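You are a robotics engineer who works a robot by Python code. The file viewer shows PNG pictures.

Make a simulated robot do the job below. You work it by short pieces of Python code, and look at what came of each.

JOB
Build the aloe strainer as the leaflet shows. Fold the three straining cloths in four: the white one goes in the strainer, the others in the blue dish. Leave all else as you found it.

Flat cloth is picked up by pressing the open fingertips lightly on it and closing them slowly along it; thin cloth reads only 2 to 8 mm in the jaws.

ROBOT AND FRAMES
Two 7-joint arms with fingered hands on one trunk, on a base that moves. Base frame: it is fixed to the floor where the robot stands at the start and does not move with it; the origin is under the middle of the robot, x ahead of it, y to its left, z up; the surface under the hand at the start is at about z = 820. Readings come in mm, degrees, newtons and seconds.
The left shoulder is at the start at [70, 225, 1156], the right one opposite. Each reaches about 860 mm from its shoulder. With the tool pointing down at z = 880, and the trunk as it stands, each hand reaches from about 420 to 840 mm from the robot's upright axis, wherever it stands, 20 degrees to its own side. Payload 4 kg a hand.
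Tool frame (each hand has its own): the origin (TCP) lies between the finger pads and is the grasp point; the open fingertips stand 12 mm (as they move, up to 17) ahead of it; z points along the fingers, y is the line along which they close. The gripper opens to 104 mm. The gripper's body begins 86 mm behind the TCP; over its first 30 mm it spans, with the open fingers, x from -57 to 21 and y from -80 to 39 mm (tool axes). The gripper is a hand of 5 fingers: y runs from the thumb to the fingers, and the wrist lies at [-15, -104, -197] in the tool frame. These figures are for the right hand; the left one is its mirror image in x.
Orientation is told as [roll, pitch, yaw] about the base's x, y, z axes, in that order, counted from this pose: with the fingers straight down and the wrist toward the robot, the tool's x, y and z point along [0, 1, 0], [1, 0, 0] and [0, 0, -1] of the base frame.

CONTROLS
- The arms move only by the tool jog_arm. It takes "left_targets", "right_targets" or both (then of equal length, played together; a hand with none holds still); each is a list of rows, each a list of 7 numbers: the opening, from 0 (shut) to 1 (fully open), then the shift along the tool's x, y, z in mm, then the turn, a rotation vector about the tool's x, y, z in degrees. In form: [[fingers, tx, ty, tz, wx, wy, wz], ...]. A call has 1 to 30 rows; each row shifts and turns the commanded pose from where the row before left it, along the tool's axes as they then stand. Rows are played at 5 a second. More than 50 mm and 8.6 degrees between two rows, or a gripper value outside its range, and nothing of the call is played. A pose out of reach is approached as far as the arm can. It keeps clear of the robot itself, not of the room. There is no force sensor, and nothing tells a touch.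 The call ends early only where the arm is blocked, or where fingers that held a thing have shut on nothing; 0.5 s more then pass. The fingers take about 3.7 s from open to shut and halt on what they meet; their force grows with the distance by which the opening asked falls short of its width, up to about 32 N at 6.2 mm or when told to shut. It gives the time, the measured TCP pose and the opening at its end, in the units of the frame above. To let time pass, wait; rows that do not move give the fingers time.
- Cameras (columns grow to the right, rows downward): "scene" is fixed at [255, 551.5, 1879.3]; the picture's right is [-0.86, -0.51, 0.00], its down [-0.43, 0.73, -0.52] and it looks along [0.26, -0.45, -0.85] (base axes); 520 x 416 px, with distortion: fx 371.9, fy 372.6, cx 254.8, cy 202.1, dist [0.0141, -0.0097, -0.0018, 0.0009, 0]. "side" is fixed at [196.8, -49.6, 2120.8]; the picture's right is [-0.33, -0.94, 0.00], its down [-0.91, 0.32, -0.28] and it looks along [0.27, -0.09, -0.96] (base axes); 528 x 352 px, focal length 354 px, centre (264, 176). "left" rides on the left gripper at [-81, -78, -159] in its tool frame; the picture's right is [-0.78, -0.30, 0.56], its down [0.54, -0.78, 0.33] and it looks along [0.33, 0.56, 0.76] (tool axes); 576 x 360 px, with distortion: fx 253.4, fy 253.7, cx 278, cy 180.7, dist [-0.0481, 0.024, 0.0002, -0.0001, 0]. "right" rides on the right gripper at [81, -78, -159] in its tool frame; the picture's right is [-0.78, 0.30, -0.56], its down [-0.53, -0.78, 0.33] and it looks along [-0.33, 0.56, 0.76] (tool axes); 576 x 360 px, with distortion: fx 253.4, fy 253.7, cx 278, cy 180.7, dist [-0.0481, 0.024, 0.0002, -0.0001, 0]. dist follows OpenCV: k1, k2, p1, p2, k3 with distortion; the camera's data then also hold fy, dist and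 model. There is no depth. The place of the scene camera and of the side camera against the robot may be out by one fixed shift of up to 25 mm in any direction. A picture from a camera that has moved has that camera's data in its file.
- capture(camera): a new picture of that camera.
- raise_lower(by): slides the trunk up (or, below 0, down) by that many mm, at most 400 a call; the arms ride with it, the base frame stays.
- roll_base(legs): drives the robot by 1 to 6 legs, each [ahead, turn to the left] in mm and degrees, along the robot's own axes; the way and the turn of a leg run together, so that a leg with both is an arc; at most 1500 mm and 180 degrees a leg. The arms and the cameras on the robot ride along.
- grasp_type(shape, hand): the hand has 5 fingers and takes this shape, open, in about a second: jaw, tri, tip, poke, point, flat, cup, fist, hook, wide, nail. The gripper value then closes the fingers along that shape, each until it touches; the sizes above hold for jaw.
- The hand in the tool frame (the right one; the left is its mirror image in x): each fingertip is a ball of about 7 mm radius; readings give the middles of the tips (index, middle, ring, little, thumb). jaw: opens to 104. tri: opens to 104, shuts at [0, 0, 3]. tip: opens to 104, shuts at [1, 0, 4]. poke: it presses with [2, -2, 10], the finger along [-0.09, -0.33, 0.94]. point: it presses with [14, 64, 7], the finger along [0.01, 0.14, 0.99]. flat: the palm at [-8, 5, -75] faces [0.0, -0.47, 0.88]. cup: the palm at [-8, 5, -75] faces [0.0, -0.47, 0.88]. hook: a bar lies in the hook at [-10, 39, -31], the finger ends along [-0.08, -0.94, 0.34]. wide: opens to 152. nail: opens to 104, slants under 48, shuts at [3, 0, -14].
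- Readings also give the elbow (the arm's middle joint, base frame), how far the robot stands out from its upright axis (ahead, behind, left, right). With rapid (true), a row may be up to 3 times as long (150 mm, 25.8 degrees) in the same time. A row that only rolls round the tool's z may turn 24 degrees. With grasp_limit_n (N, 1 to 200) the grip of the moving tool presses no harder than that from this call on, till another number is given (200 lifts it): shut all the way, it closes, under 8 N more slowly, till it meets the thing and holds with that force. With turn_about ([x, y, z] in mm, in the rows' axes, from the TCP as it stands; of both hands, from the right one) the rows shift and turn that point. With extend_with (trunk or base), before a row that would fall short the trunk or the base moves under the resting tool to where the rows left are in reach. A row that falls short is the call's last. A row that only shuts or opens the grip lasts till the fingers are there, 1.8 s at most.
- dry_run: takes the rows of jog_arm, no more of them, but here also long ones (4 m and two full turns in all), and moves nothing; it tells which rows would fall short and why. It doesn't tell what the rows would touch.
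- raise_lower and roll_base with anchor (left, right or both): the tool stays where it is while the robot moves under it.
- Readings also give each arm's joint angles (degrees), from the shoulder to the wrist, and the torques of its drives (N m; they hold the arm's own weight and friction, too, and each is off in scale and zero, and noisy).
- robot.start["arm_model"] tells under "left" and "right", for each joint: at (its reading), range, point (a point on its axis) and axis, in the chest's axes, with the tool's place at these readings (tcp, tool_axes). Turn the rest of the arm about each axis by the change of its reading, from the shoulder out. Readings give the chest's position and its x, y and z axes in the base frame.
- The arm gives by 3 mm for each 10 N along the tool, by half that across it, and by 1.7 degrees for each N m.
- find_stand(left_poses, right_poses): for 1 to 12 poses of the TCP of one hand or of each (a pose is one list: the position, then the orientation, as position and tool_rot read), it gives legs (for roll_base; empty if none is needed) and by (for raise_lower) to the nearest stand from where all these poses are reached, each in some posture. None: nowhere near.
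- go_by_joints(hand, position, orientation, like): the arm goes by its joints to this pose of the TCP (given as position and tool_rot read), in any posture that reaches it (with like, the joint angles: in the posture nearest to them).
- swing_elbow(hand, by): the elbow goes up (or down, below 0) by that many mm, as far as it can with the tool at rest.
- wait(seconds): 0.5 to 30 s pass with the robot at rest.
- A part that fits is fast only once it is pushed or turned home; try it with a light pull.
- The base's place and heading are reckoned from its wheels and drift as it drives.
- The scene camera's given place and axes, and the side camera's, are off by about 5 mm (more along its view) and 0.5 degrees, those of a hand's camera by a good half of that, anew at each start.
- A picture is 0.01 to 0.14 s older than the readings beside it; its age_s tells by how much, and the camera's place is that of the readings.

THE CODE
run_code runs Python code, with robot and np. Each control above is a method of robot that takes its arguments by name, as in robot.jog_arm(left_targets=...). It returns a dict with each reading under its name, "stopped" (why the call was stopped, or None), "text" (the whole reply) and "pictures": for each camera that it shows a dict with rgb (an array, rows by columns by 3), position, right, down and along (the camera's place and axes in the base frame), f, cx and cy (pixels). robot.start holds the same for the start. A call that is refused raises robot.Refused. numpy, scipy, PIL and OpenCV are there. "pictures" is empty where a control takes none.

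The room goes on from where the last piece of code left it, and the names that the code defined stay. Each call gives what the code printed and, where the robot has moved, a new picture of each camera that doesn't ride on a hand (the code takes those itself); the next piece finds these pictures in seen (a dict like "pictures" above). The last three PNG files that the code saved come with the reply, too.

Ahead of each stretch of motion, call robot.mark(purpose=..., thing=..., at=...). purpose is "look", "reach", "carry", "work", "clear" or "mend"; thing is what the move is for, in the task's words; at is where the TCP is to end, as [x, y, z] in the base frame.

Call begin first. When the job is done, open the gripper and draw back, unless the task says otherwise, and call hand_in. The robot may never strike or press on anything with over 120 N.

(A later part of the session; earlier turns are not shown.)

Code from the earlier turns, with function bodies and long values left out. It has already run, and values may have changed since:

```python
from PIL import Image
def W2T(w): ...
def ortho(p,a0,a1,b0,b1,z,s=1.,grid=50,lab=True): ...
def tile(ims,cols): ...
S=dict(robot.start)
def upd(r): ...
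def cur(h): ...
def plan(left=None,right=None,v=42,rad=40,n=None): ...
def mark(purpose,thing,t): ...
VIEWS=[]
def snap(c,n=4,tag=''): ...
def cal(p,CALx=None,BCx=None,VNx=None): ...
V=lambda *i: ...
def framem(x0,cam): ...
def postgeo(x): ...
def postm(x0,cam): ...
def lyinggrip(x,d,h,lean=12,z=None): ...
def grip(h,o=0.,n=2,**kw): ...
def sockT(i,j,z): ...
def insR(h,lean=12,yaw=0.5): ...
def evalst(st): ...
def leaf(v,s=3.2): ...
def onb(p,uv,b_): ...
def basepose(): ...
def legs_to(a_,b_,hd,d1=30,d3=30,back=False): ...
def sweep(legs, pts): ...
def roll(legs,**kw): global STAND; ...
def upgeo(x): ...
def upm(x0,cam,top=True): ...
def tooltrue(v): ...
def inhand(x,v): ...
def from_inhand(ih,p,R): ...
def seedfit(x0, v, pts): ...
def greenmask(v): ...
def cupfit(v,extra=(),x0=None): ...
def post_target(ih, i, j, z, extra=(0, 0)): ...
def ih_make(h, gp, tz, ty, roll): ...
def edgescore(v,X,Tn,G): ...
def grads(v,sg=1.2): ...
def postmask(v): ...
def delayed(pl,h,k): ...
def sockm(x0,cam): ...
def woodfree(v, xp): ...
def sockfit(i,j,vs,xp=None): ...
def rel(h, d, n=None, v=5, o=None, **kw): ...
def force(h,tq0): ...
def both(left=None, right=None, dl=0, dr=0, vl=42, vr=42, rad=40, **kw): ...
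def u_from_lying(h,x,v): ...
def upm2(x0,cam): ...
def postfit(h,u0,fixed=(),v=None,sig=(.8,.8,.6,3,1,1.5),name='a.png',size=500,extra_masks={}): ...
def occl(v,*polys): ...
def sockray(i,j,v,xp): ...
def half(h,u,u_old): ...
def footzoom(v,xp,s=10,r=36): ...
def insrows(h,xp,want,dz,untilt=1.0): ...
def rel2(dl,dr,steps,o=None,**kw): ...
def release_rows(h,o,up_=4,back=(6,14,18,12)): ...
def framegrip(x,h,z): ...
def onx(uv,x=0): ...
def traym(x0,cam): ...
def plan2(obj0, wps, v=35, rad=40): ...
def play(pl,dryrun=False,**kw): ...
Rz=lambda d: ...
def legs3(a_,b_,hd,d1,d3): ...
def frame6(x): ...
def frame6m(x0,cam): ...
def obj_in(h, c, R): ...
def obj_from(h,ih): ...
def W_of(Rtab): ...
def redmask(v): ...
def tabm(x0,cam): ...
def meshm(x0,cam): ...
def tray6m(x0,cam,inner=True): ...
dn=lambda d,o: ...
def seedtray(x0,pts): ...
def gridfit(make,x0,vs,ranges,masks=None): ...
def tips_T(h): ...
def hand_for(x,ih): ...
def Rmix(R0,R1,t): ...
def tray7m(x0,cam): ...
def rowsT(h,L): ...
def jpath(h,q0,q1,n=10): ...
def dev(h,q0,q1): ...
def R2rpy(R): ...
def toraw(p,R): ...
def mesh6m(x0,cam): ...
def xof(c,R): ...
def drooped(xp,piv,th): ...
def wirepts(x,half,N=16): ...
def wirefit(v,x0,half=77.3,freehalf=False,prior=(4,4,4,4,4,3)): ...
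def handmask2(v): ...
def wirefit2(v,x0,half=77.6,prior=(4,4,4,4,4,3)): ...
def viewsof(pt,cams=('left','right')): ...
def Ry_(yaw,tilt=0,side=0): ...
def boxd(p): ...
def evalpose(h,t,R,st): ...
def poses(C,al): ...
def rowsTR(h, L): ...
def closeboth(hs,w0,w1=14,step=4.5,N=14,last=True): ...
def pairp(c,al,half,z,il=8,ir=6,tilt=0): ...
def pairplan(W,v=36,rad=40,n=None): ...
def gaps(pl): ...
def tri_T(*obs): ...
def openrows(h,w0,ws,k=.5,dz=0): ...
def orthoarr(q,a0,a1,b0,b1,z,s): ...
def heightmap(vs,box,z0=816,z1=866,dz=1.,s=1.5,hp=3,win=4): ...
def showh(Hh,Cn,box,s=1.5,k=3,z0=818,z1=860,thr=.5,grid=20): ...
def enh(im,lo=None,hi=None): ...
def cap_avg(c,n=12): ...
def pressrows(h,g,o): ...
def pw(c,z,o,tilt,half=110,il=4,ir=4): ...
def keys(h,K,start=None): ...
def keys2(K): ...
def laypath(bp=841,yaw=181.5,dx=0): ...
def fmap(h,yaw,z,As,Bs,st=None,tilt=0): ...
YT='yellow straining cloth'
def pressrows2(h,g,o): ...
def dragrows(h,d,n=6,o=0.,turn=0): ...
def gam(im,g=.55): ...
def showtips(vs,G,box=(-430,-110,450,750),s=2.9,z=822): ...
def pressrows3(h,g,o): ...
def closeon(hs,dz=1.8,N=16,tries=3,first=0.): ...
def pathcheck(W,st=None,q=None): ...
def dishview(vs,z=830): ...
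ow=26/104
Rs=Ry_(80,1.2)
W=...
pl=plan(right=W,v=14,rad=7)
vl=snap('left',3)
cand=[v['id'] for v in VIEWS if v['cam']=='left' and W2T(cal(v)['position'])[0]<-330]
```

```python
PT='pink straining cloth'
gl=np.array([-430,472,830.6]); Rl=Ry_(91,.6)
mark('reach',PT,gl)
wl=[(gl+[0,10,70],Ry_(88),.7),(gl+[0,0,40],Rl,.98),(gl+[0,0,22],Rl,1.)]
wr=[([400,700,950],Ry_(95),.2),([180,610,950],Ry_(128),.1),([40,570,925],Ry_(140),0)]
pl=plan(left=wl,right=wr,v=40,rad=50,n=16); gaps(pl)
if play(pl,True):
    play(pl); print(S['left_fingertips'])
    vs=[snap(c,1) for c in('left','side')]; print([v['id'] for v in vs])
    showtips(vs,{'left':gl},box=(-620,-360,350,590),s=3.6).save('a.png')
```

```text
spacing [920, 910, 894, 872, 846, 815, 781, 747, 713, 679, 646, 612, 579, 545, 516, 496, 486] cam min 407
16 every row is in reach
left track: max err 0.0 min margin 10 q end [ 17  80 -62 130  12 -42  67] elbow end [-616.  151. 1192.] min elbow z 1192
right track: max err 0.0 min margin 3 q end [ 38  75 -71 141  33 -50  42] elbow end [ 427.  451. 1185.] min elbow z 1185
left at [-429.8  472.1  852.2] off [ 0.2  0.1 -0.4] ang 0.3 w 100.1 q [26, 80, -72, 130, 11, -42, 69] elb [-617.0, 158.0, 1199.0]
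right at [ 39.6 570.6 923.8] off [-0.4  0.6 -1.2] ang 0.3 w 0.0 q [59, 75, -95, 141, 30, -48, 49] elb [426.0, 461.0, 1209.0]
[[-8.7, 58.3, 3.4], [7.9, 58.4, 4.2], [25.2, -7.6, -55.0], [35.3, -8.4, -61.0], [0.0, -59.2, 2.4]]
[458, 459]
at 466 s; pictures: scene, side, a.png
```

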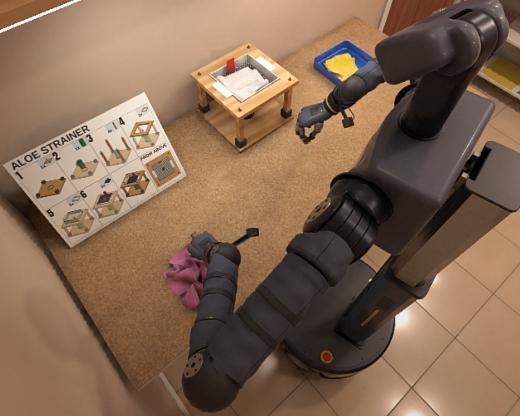

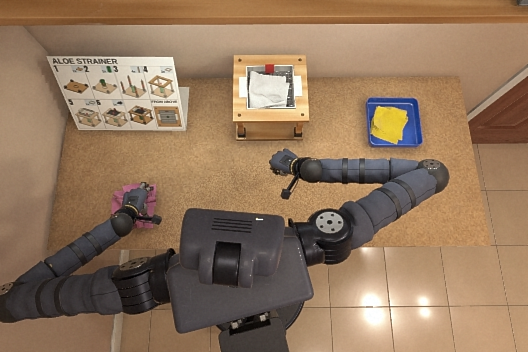

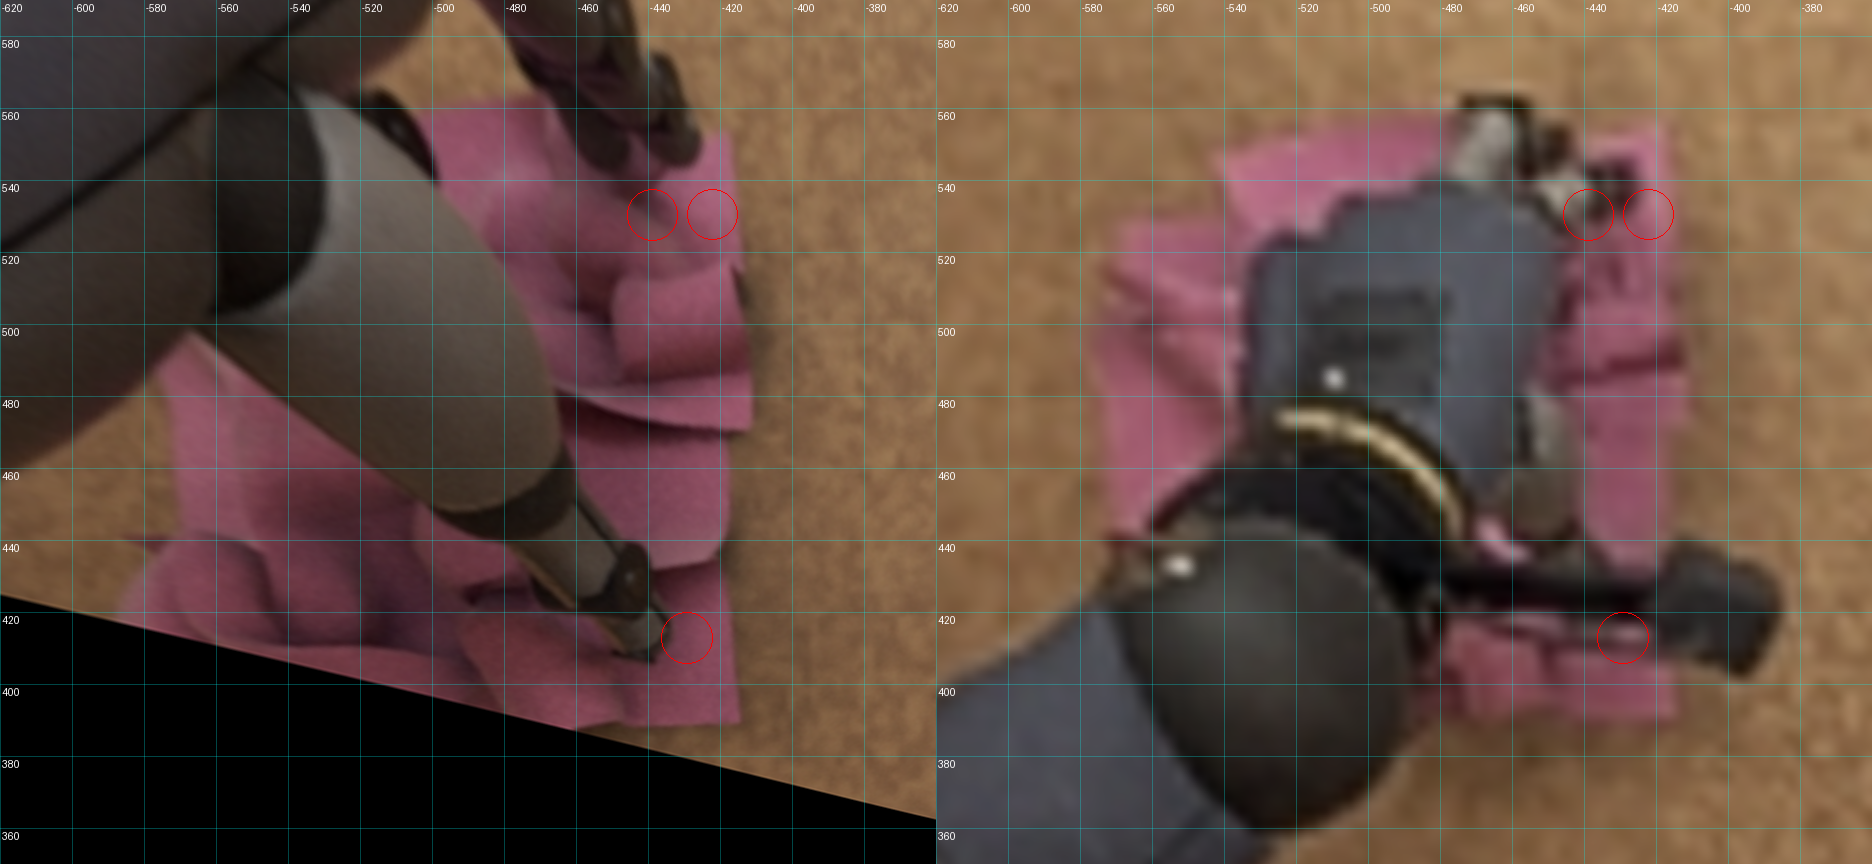

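```python
tqL=np.array(S['left_joint torques']); gl=np.array([-431,472,830.5])
upd(robot.jog_arm(left_targets=pressrows2('left',gl,1.)))
print(cur('left')[0],force('left',tqL))
mark('carry',PT,[-190,630,831])
upd(robot.jog_arm(left_targets=rowsT('left',[(1.,[6,2,0]),(1.,[14,6,0]),(1.,[20,11,0]),(1.,[22,14,0]),(1.,[22,15,0]),(1.,[16,12,0])])))
print(cur('left')[0],force('left',tqL))
vs=[snap(c,1) for c in('left','right','side','scene')]; print([v['id'] for v in vs])
tile([gam(ortho(cal(v),-600,-260,370,670,822,2.7,20),.8) for v in vs],2).save('a.png')
```

```text
[-431.   472.3  832.7] [ 1.  -0.1  3.6]
[-332.   532.9  832.1] [-6.3 -7.   4.2]
[460, 461, 462, 463]
at 469 s; pictures: scene, side, a.png
```

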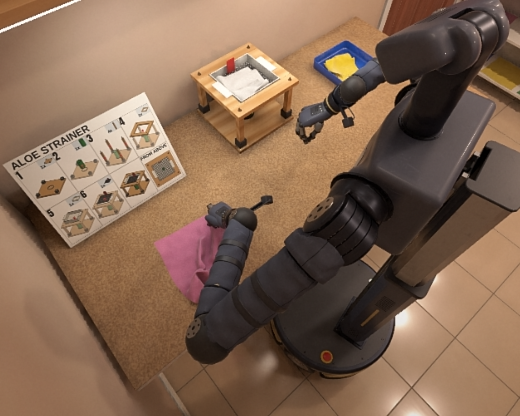

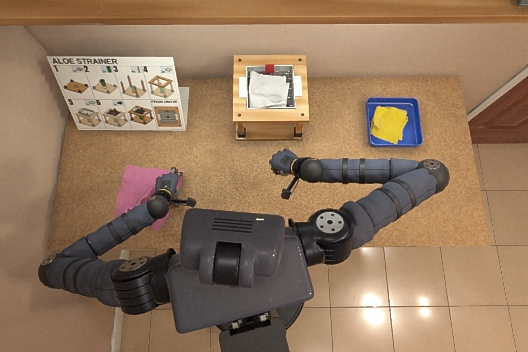

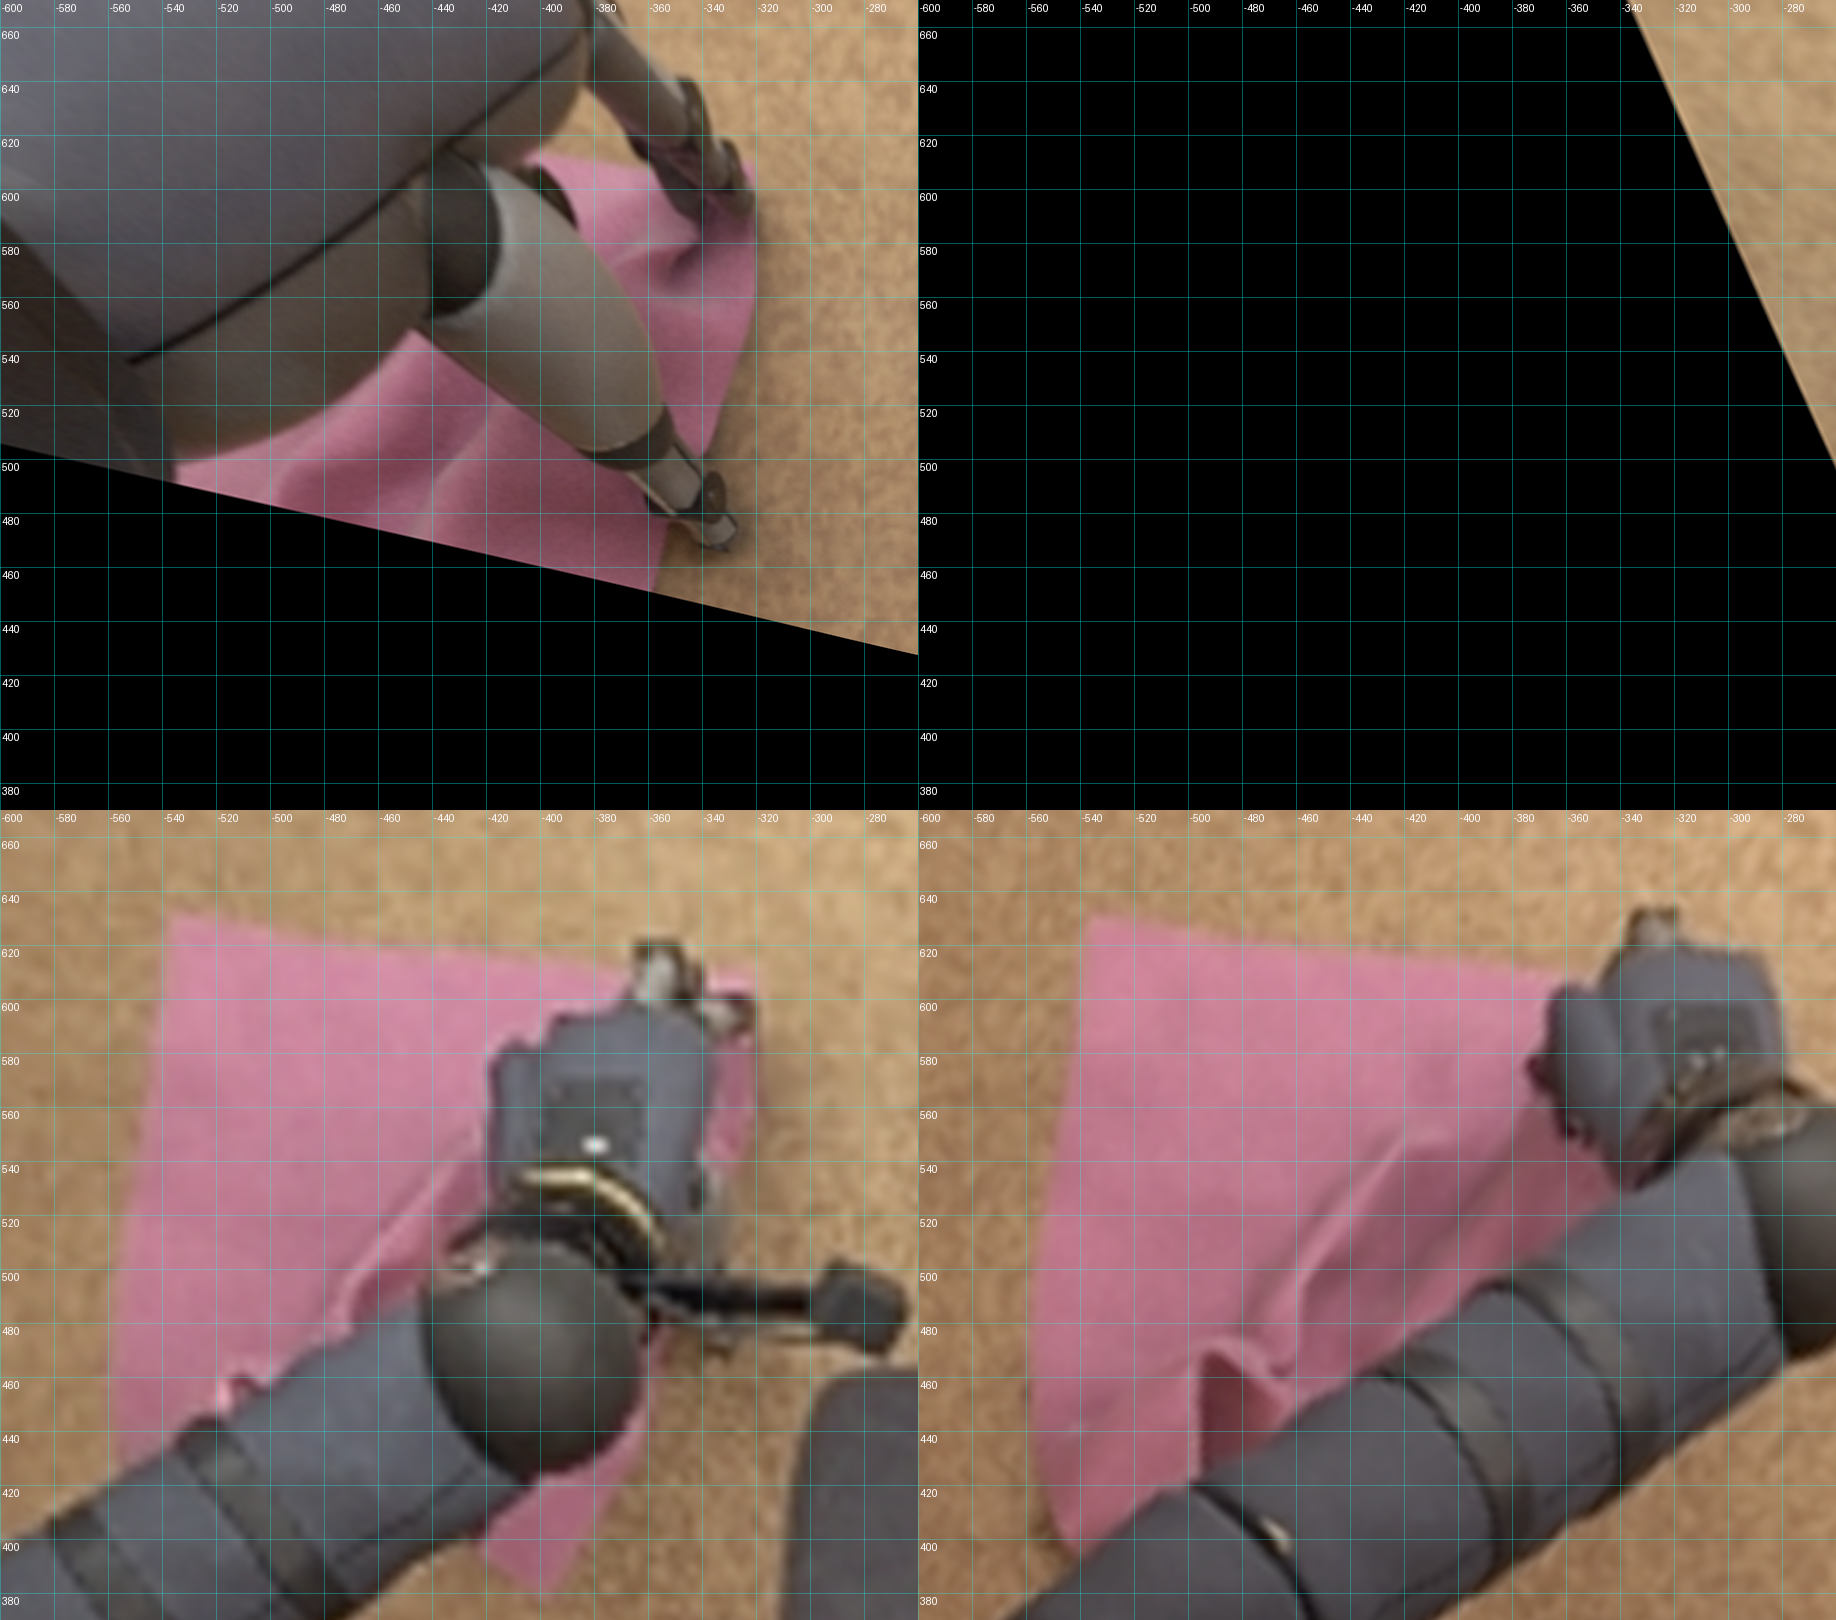

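```python
p,R=cur('left'); R1=Ry_(91,-2.2)
pl={'left':keys('left',[(1,[-326,535,831.8],Ry_(91,-.8),1.),(1,[-312,541,833.2],R1,1.),(3,[-248,568,833.2],R1,1.),(3,[-200,612,833.2],R1,1.),(2,[-182,640,833.2],R1,1.),(1,[-179,646,833.2],R1,1.)])}
if play(pl,True):
    play(pl)
    vs=[snap(c,1) for c in('left','right','side','scene')]; print([v['id'] for v in vs])
    tile([gam(ortho(cal(v),-480,-100,420,770,822,2.45,20),.8) for v in vs],2).save('a.png')
```

```text
11 every row is in reach
left track: max err 0.0 min margin 19 q end [ 39  22 -72 103  14 -76  61] elbow end [-446.  370. 1024.] min elbow z 1023
left at [-177.7  644.3  835.2] off [ 1.3 -1.7  2. ] ang 0.3 w 101.5 q [41, 22, -75, 103, 14, -76, 63] elb [-448.0, 374.0, 1031.0]
[464, 465, 466, 467]
at 471 s; pictures: scene, side, a.png
```

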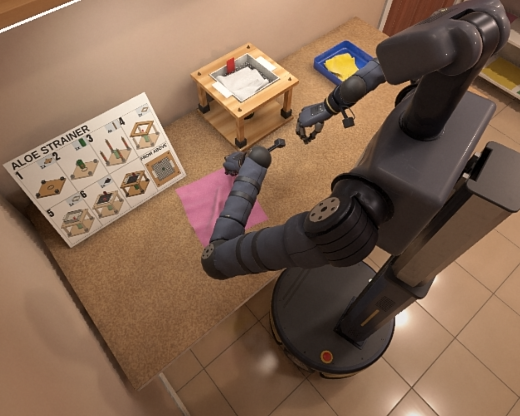

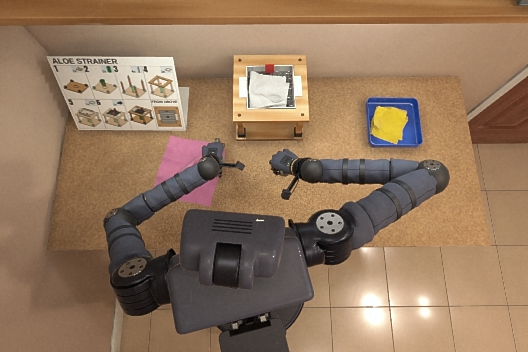

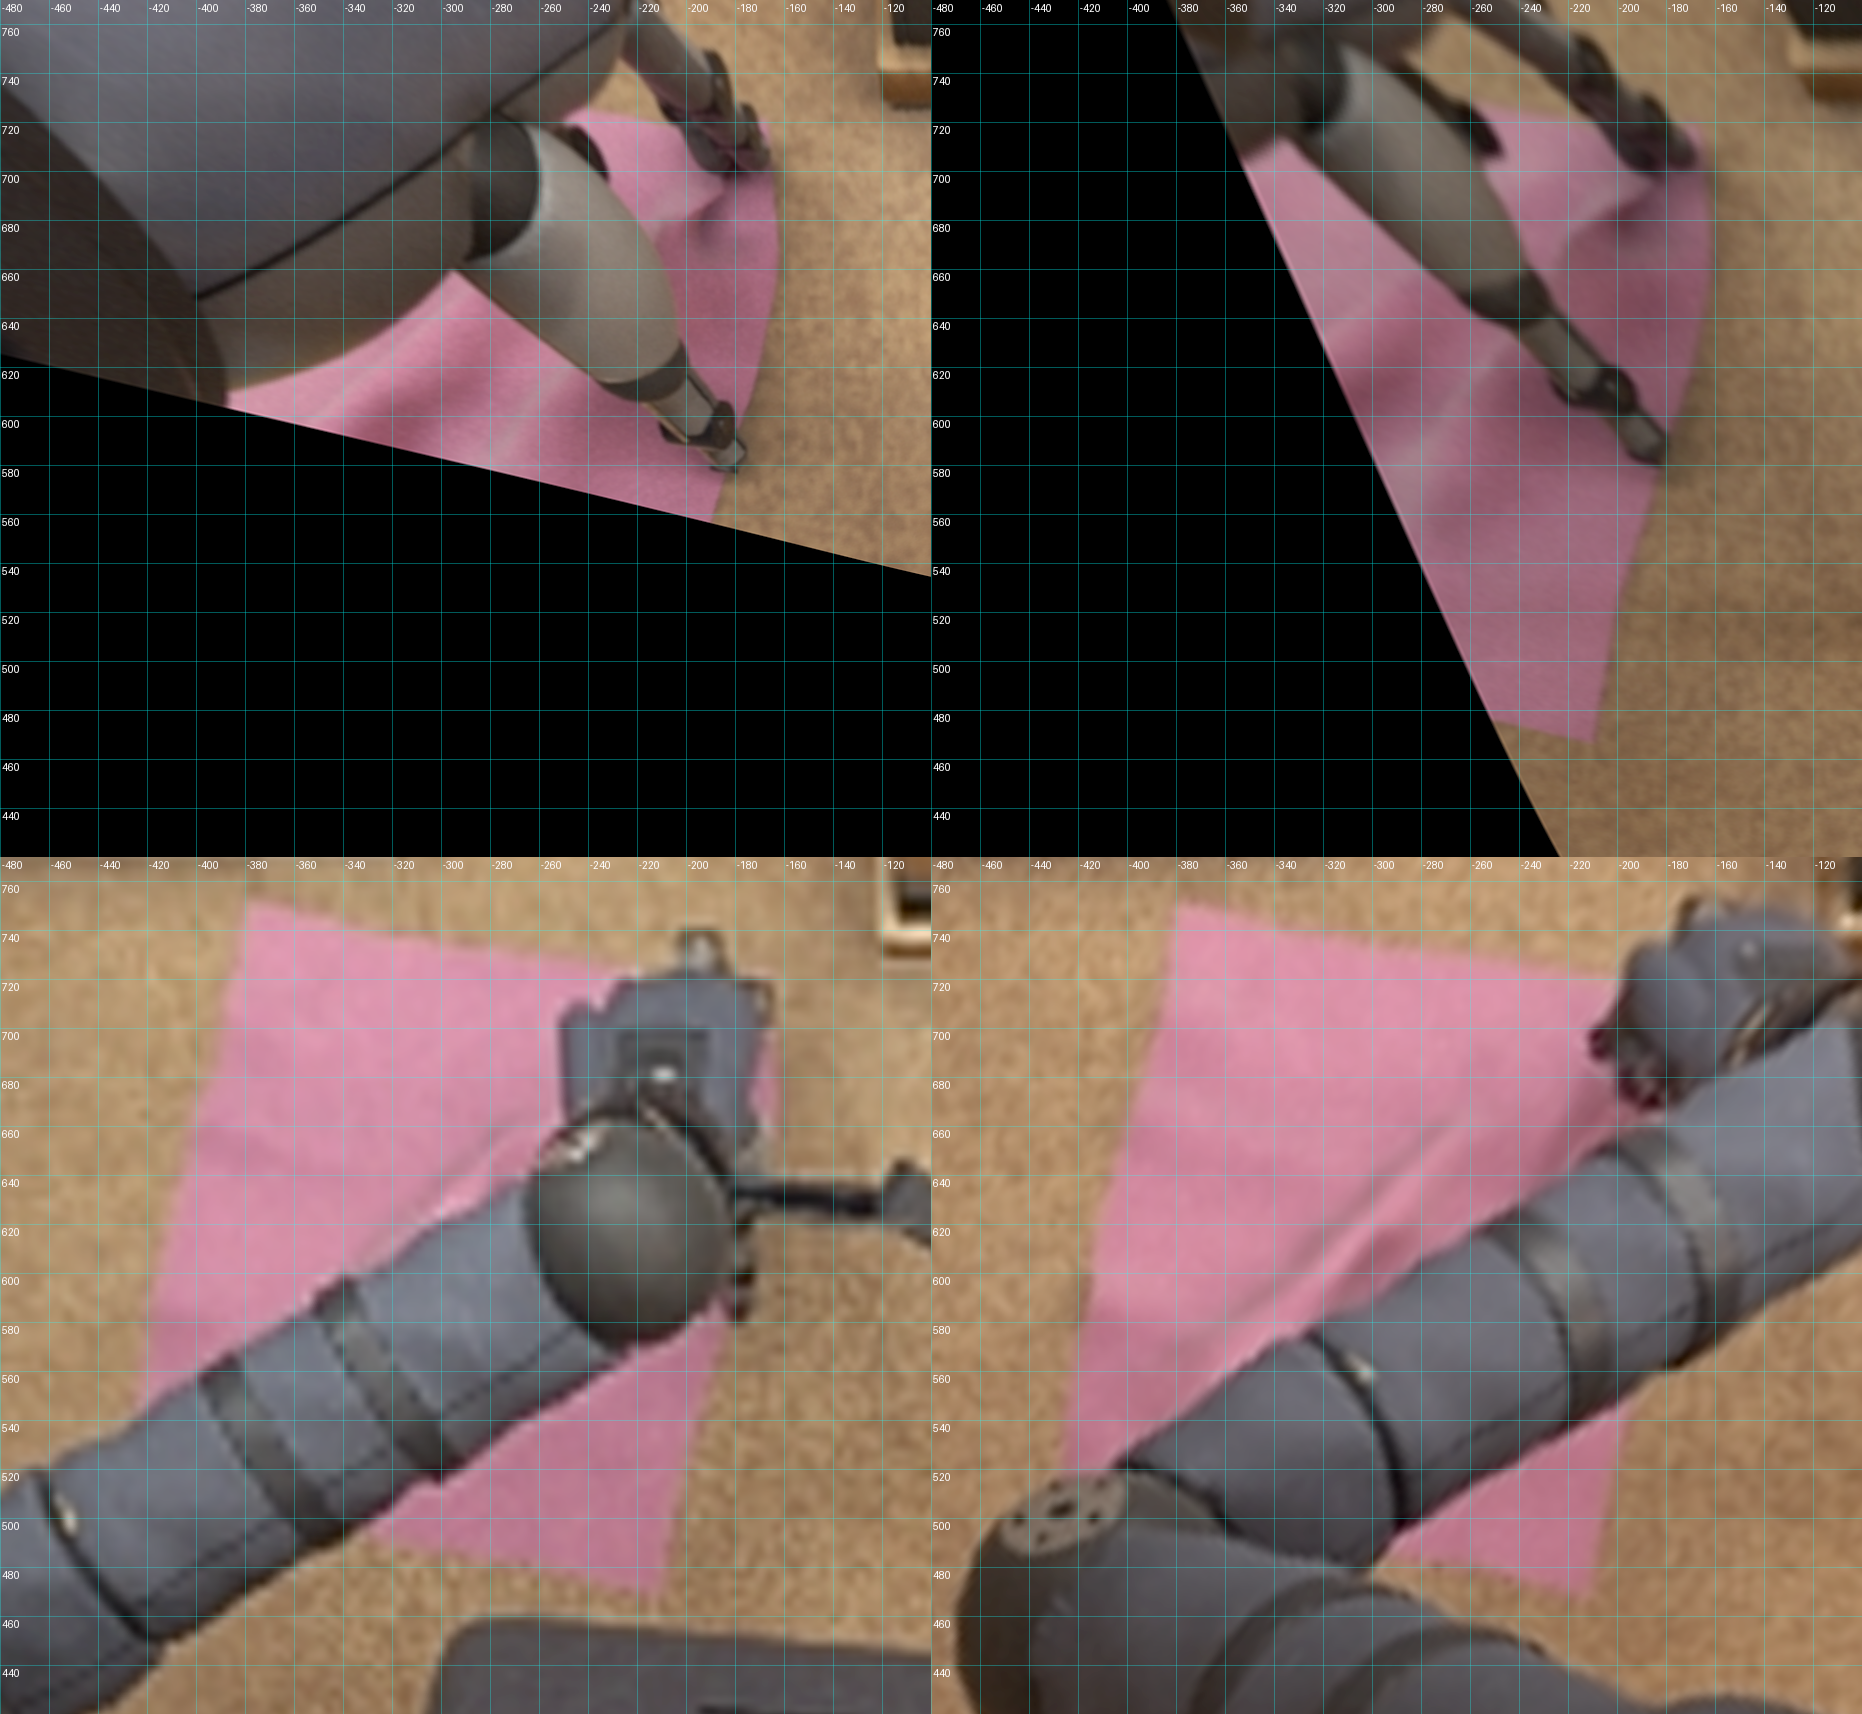

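```python
AL=-8.; oc=66/104
gl=np.array([-386,623,830.6]); gr=np.array([-200,597,830.6]); Rl=Ry_(90+AL-13,.9); Rr=Ry_(90+AL+13,.9)
pL,RL=cur('left')
mark('reach',PT,gr)
wl=[(pL+[-3,-2,32],RL,1.),(gl+[50,5,50],Ry_(74),.75),(gl+[0,0,30],Rl,oc)]
wr=[(np.array([10,575,918.]),Ry_(135),.1),(gr+[70,-8,55],Ry_(104),.5),(gr+[0,0,30],Rr,oc)]
pl=plan(left=wl,right=wr,rad=25,v=30,n=14); gaps(pl)
if play(pl,True):
    play(pl)
    vs=[snap(c,1) for c in('left','right','side','scene')]; print([v['id'] for v in vs])
    showtips(vs,{'left':gl,'right':gr},box=(-470,-120,440,780),s=2.65).save('a.png')
```

```text
spacing [247, 234, 214, 203, 201, 200, 200, 199, 199, 198, 197, 194, 191, 189, 188] cam min 66
14 every row is in reach
left track: max err 0.0 min margin 31 q end [ 43  57 -69 107  50 -42  18] elbow end [-590.  267. 1128.] min elbow z 1034
right track: max err 0.0 min margin 3 q end [ 47  12 -86 105  10 -99  94] elbow end [ 129.  552. 1043.] min elbow z 1040
left at [-386.9  624.6  856.4] off [-0.9  1.6 -4.2] ang 0.8 w 62.3 q [46, 58, -73, 106, 50, -41, 20] elb [-590.0, 273.0, 1134.0]
right at [-200.9  597.   861.5] off [-0.9  0.   0.9] ang 0.1 w 64.8 q [49, 12, -88, 106, 12, -99, 96] elb [131.0, 553.0, 1049.0]
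[468, 469, 470, 471]
at 475 s; pictures: scene, side, a.png
```

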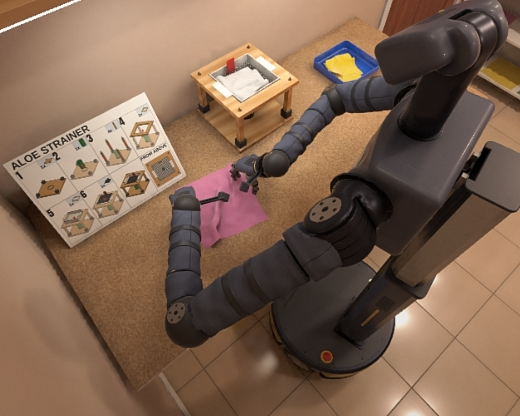

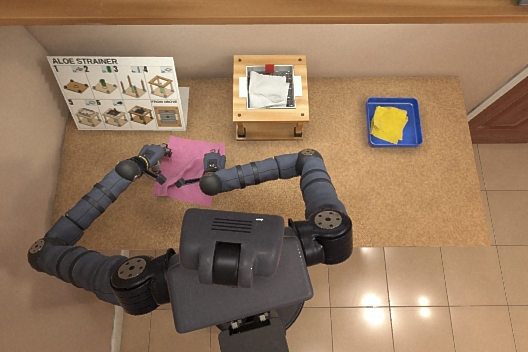

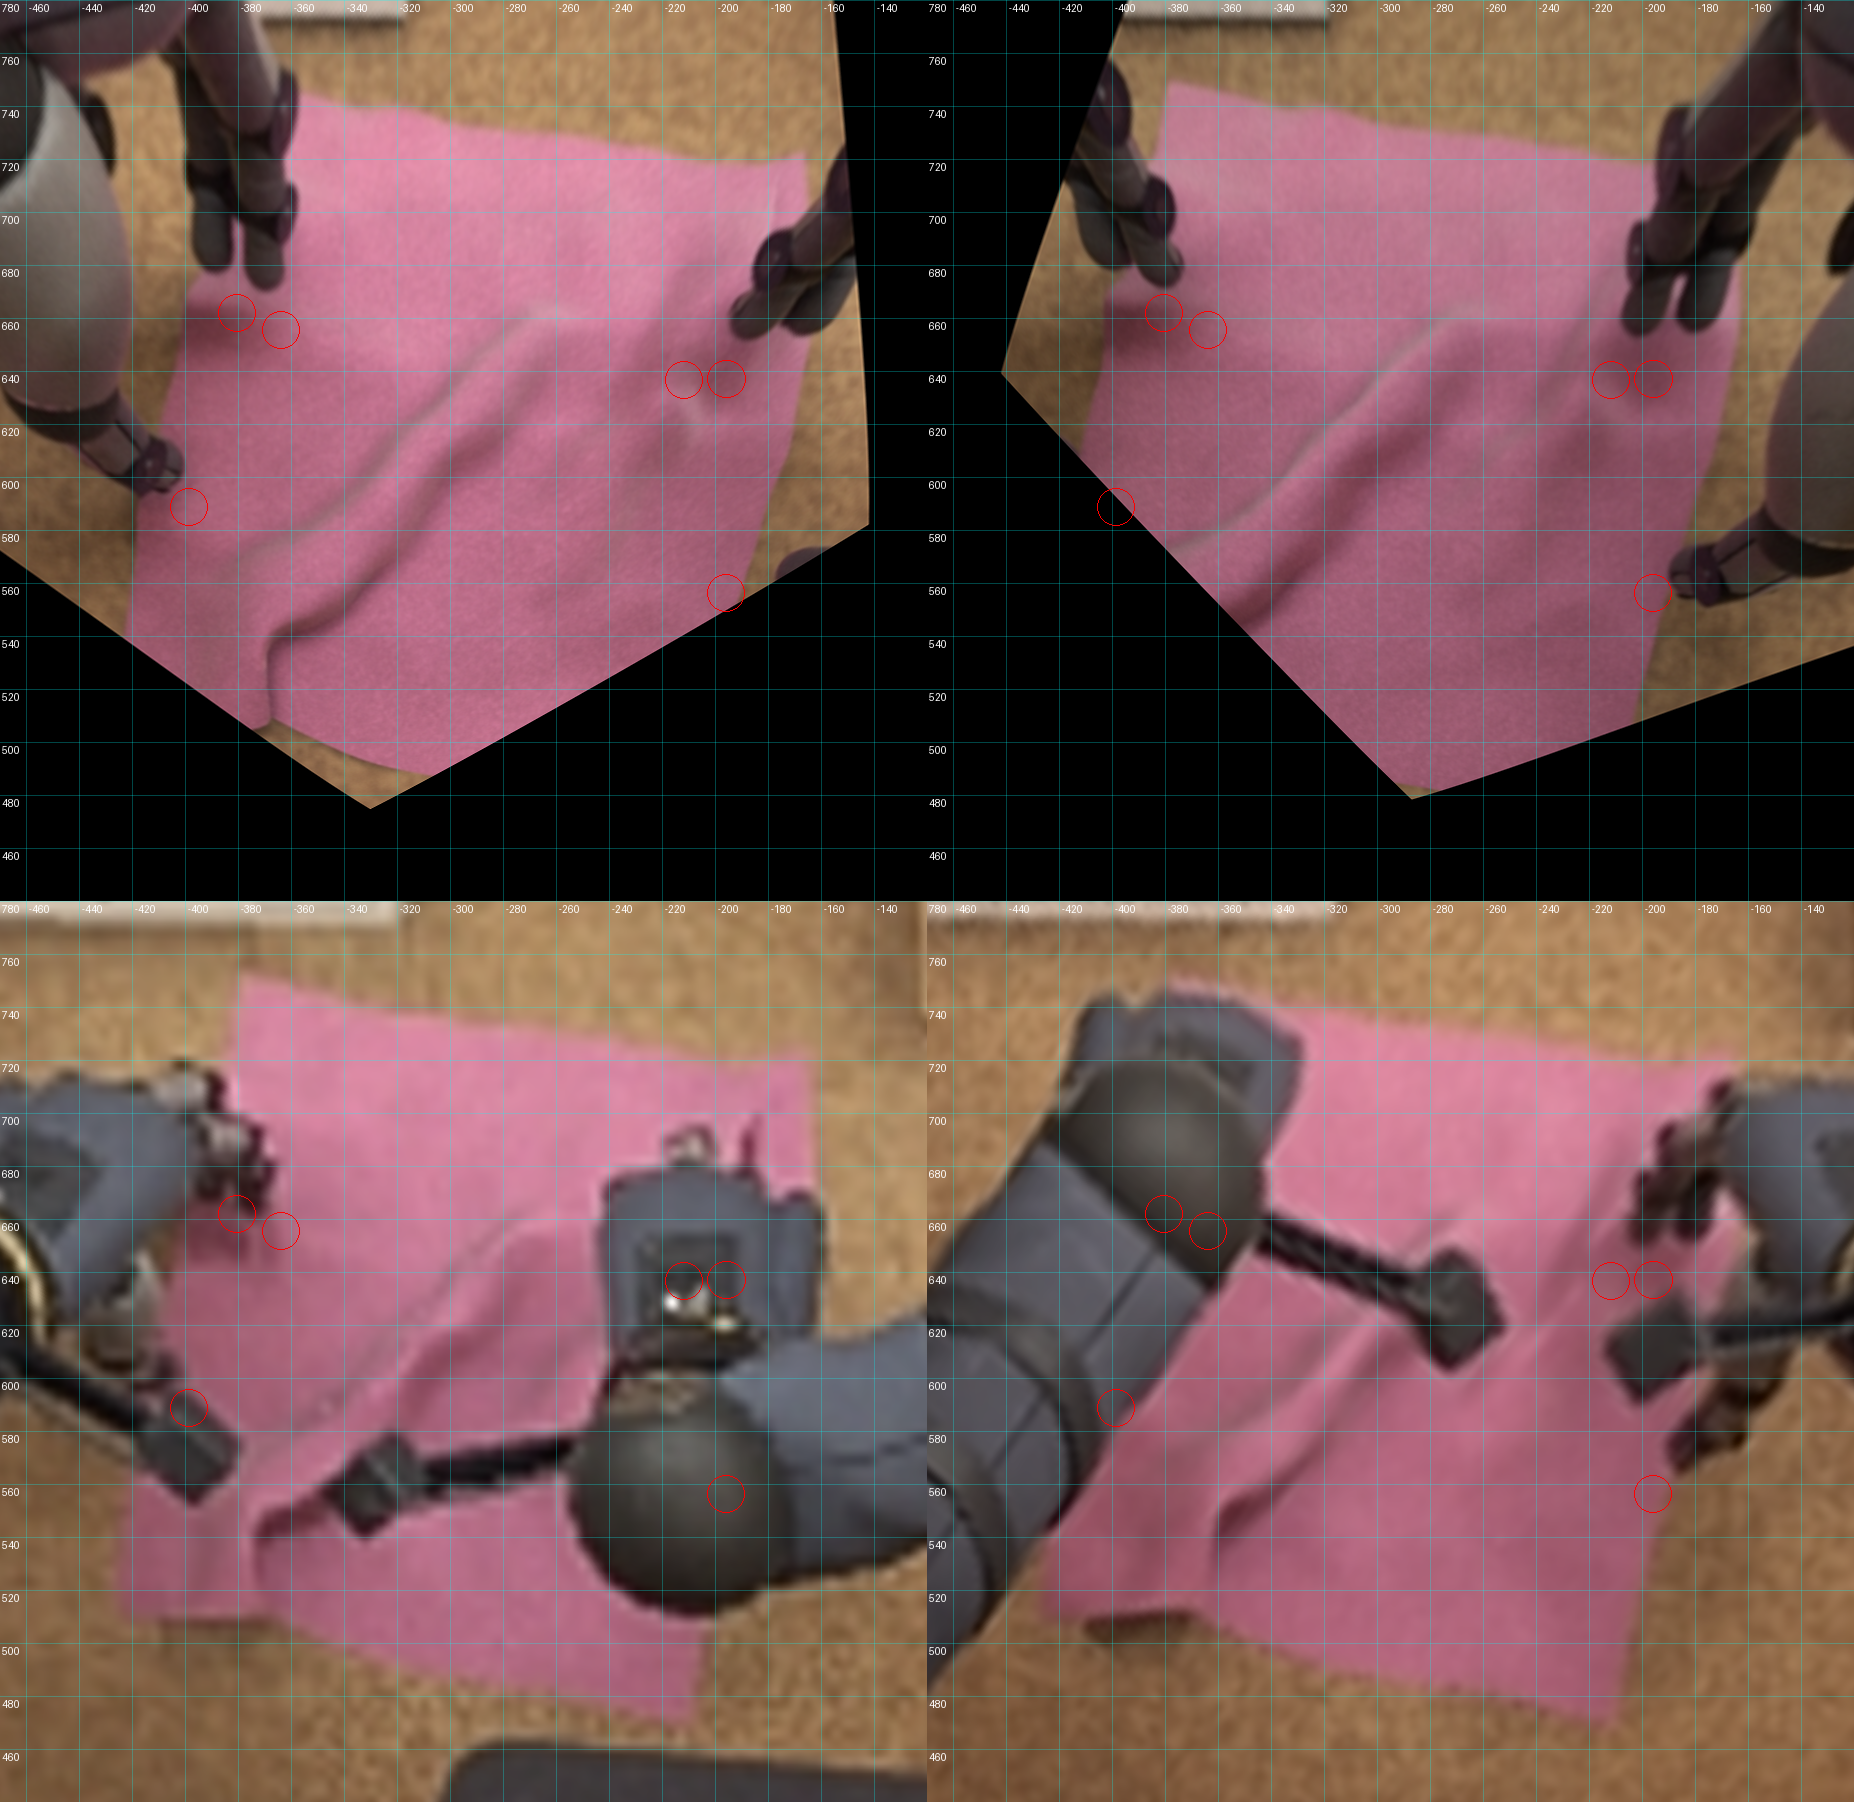

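```python
vl=snap('left',3); vr=snap('right',3); vsd=snap('side',4); vsc=snap('scene',4); print(vl['id'])
def enhp(im,lo=90,hi=215):
    a=np.array(im).astype(float).mean(2); g=np.clip((a-lo)/(hi-lo)*255,0,255).astype(np.uint8); return Image.fromarray(np.dstack([g]*3))
tile([enhp(ortho(cal(v),-290,-140,600,750,822,6,20),100,200) for v in (vl,vr,vsd,vsc)],2).save('a.png')
box=(-420,-160,480,750)
Hh,Cn=heightmap([vl,vr],box,z0=816,z1=850); showh(Hh,Cn,box,z0=818,z1=842,thr=.3,k=2.6).save('b.png')
```

```text
472
at 475 s; pictures: a.png, b.png
```

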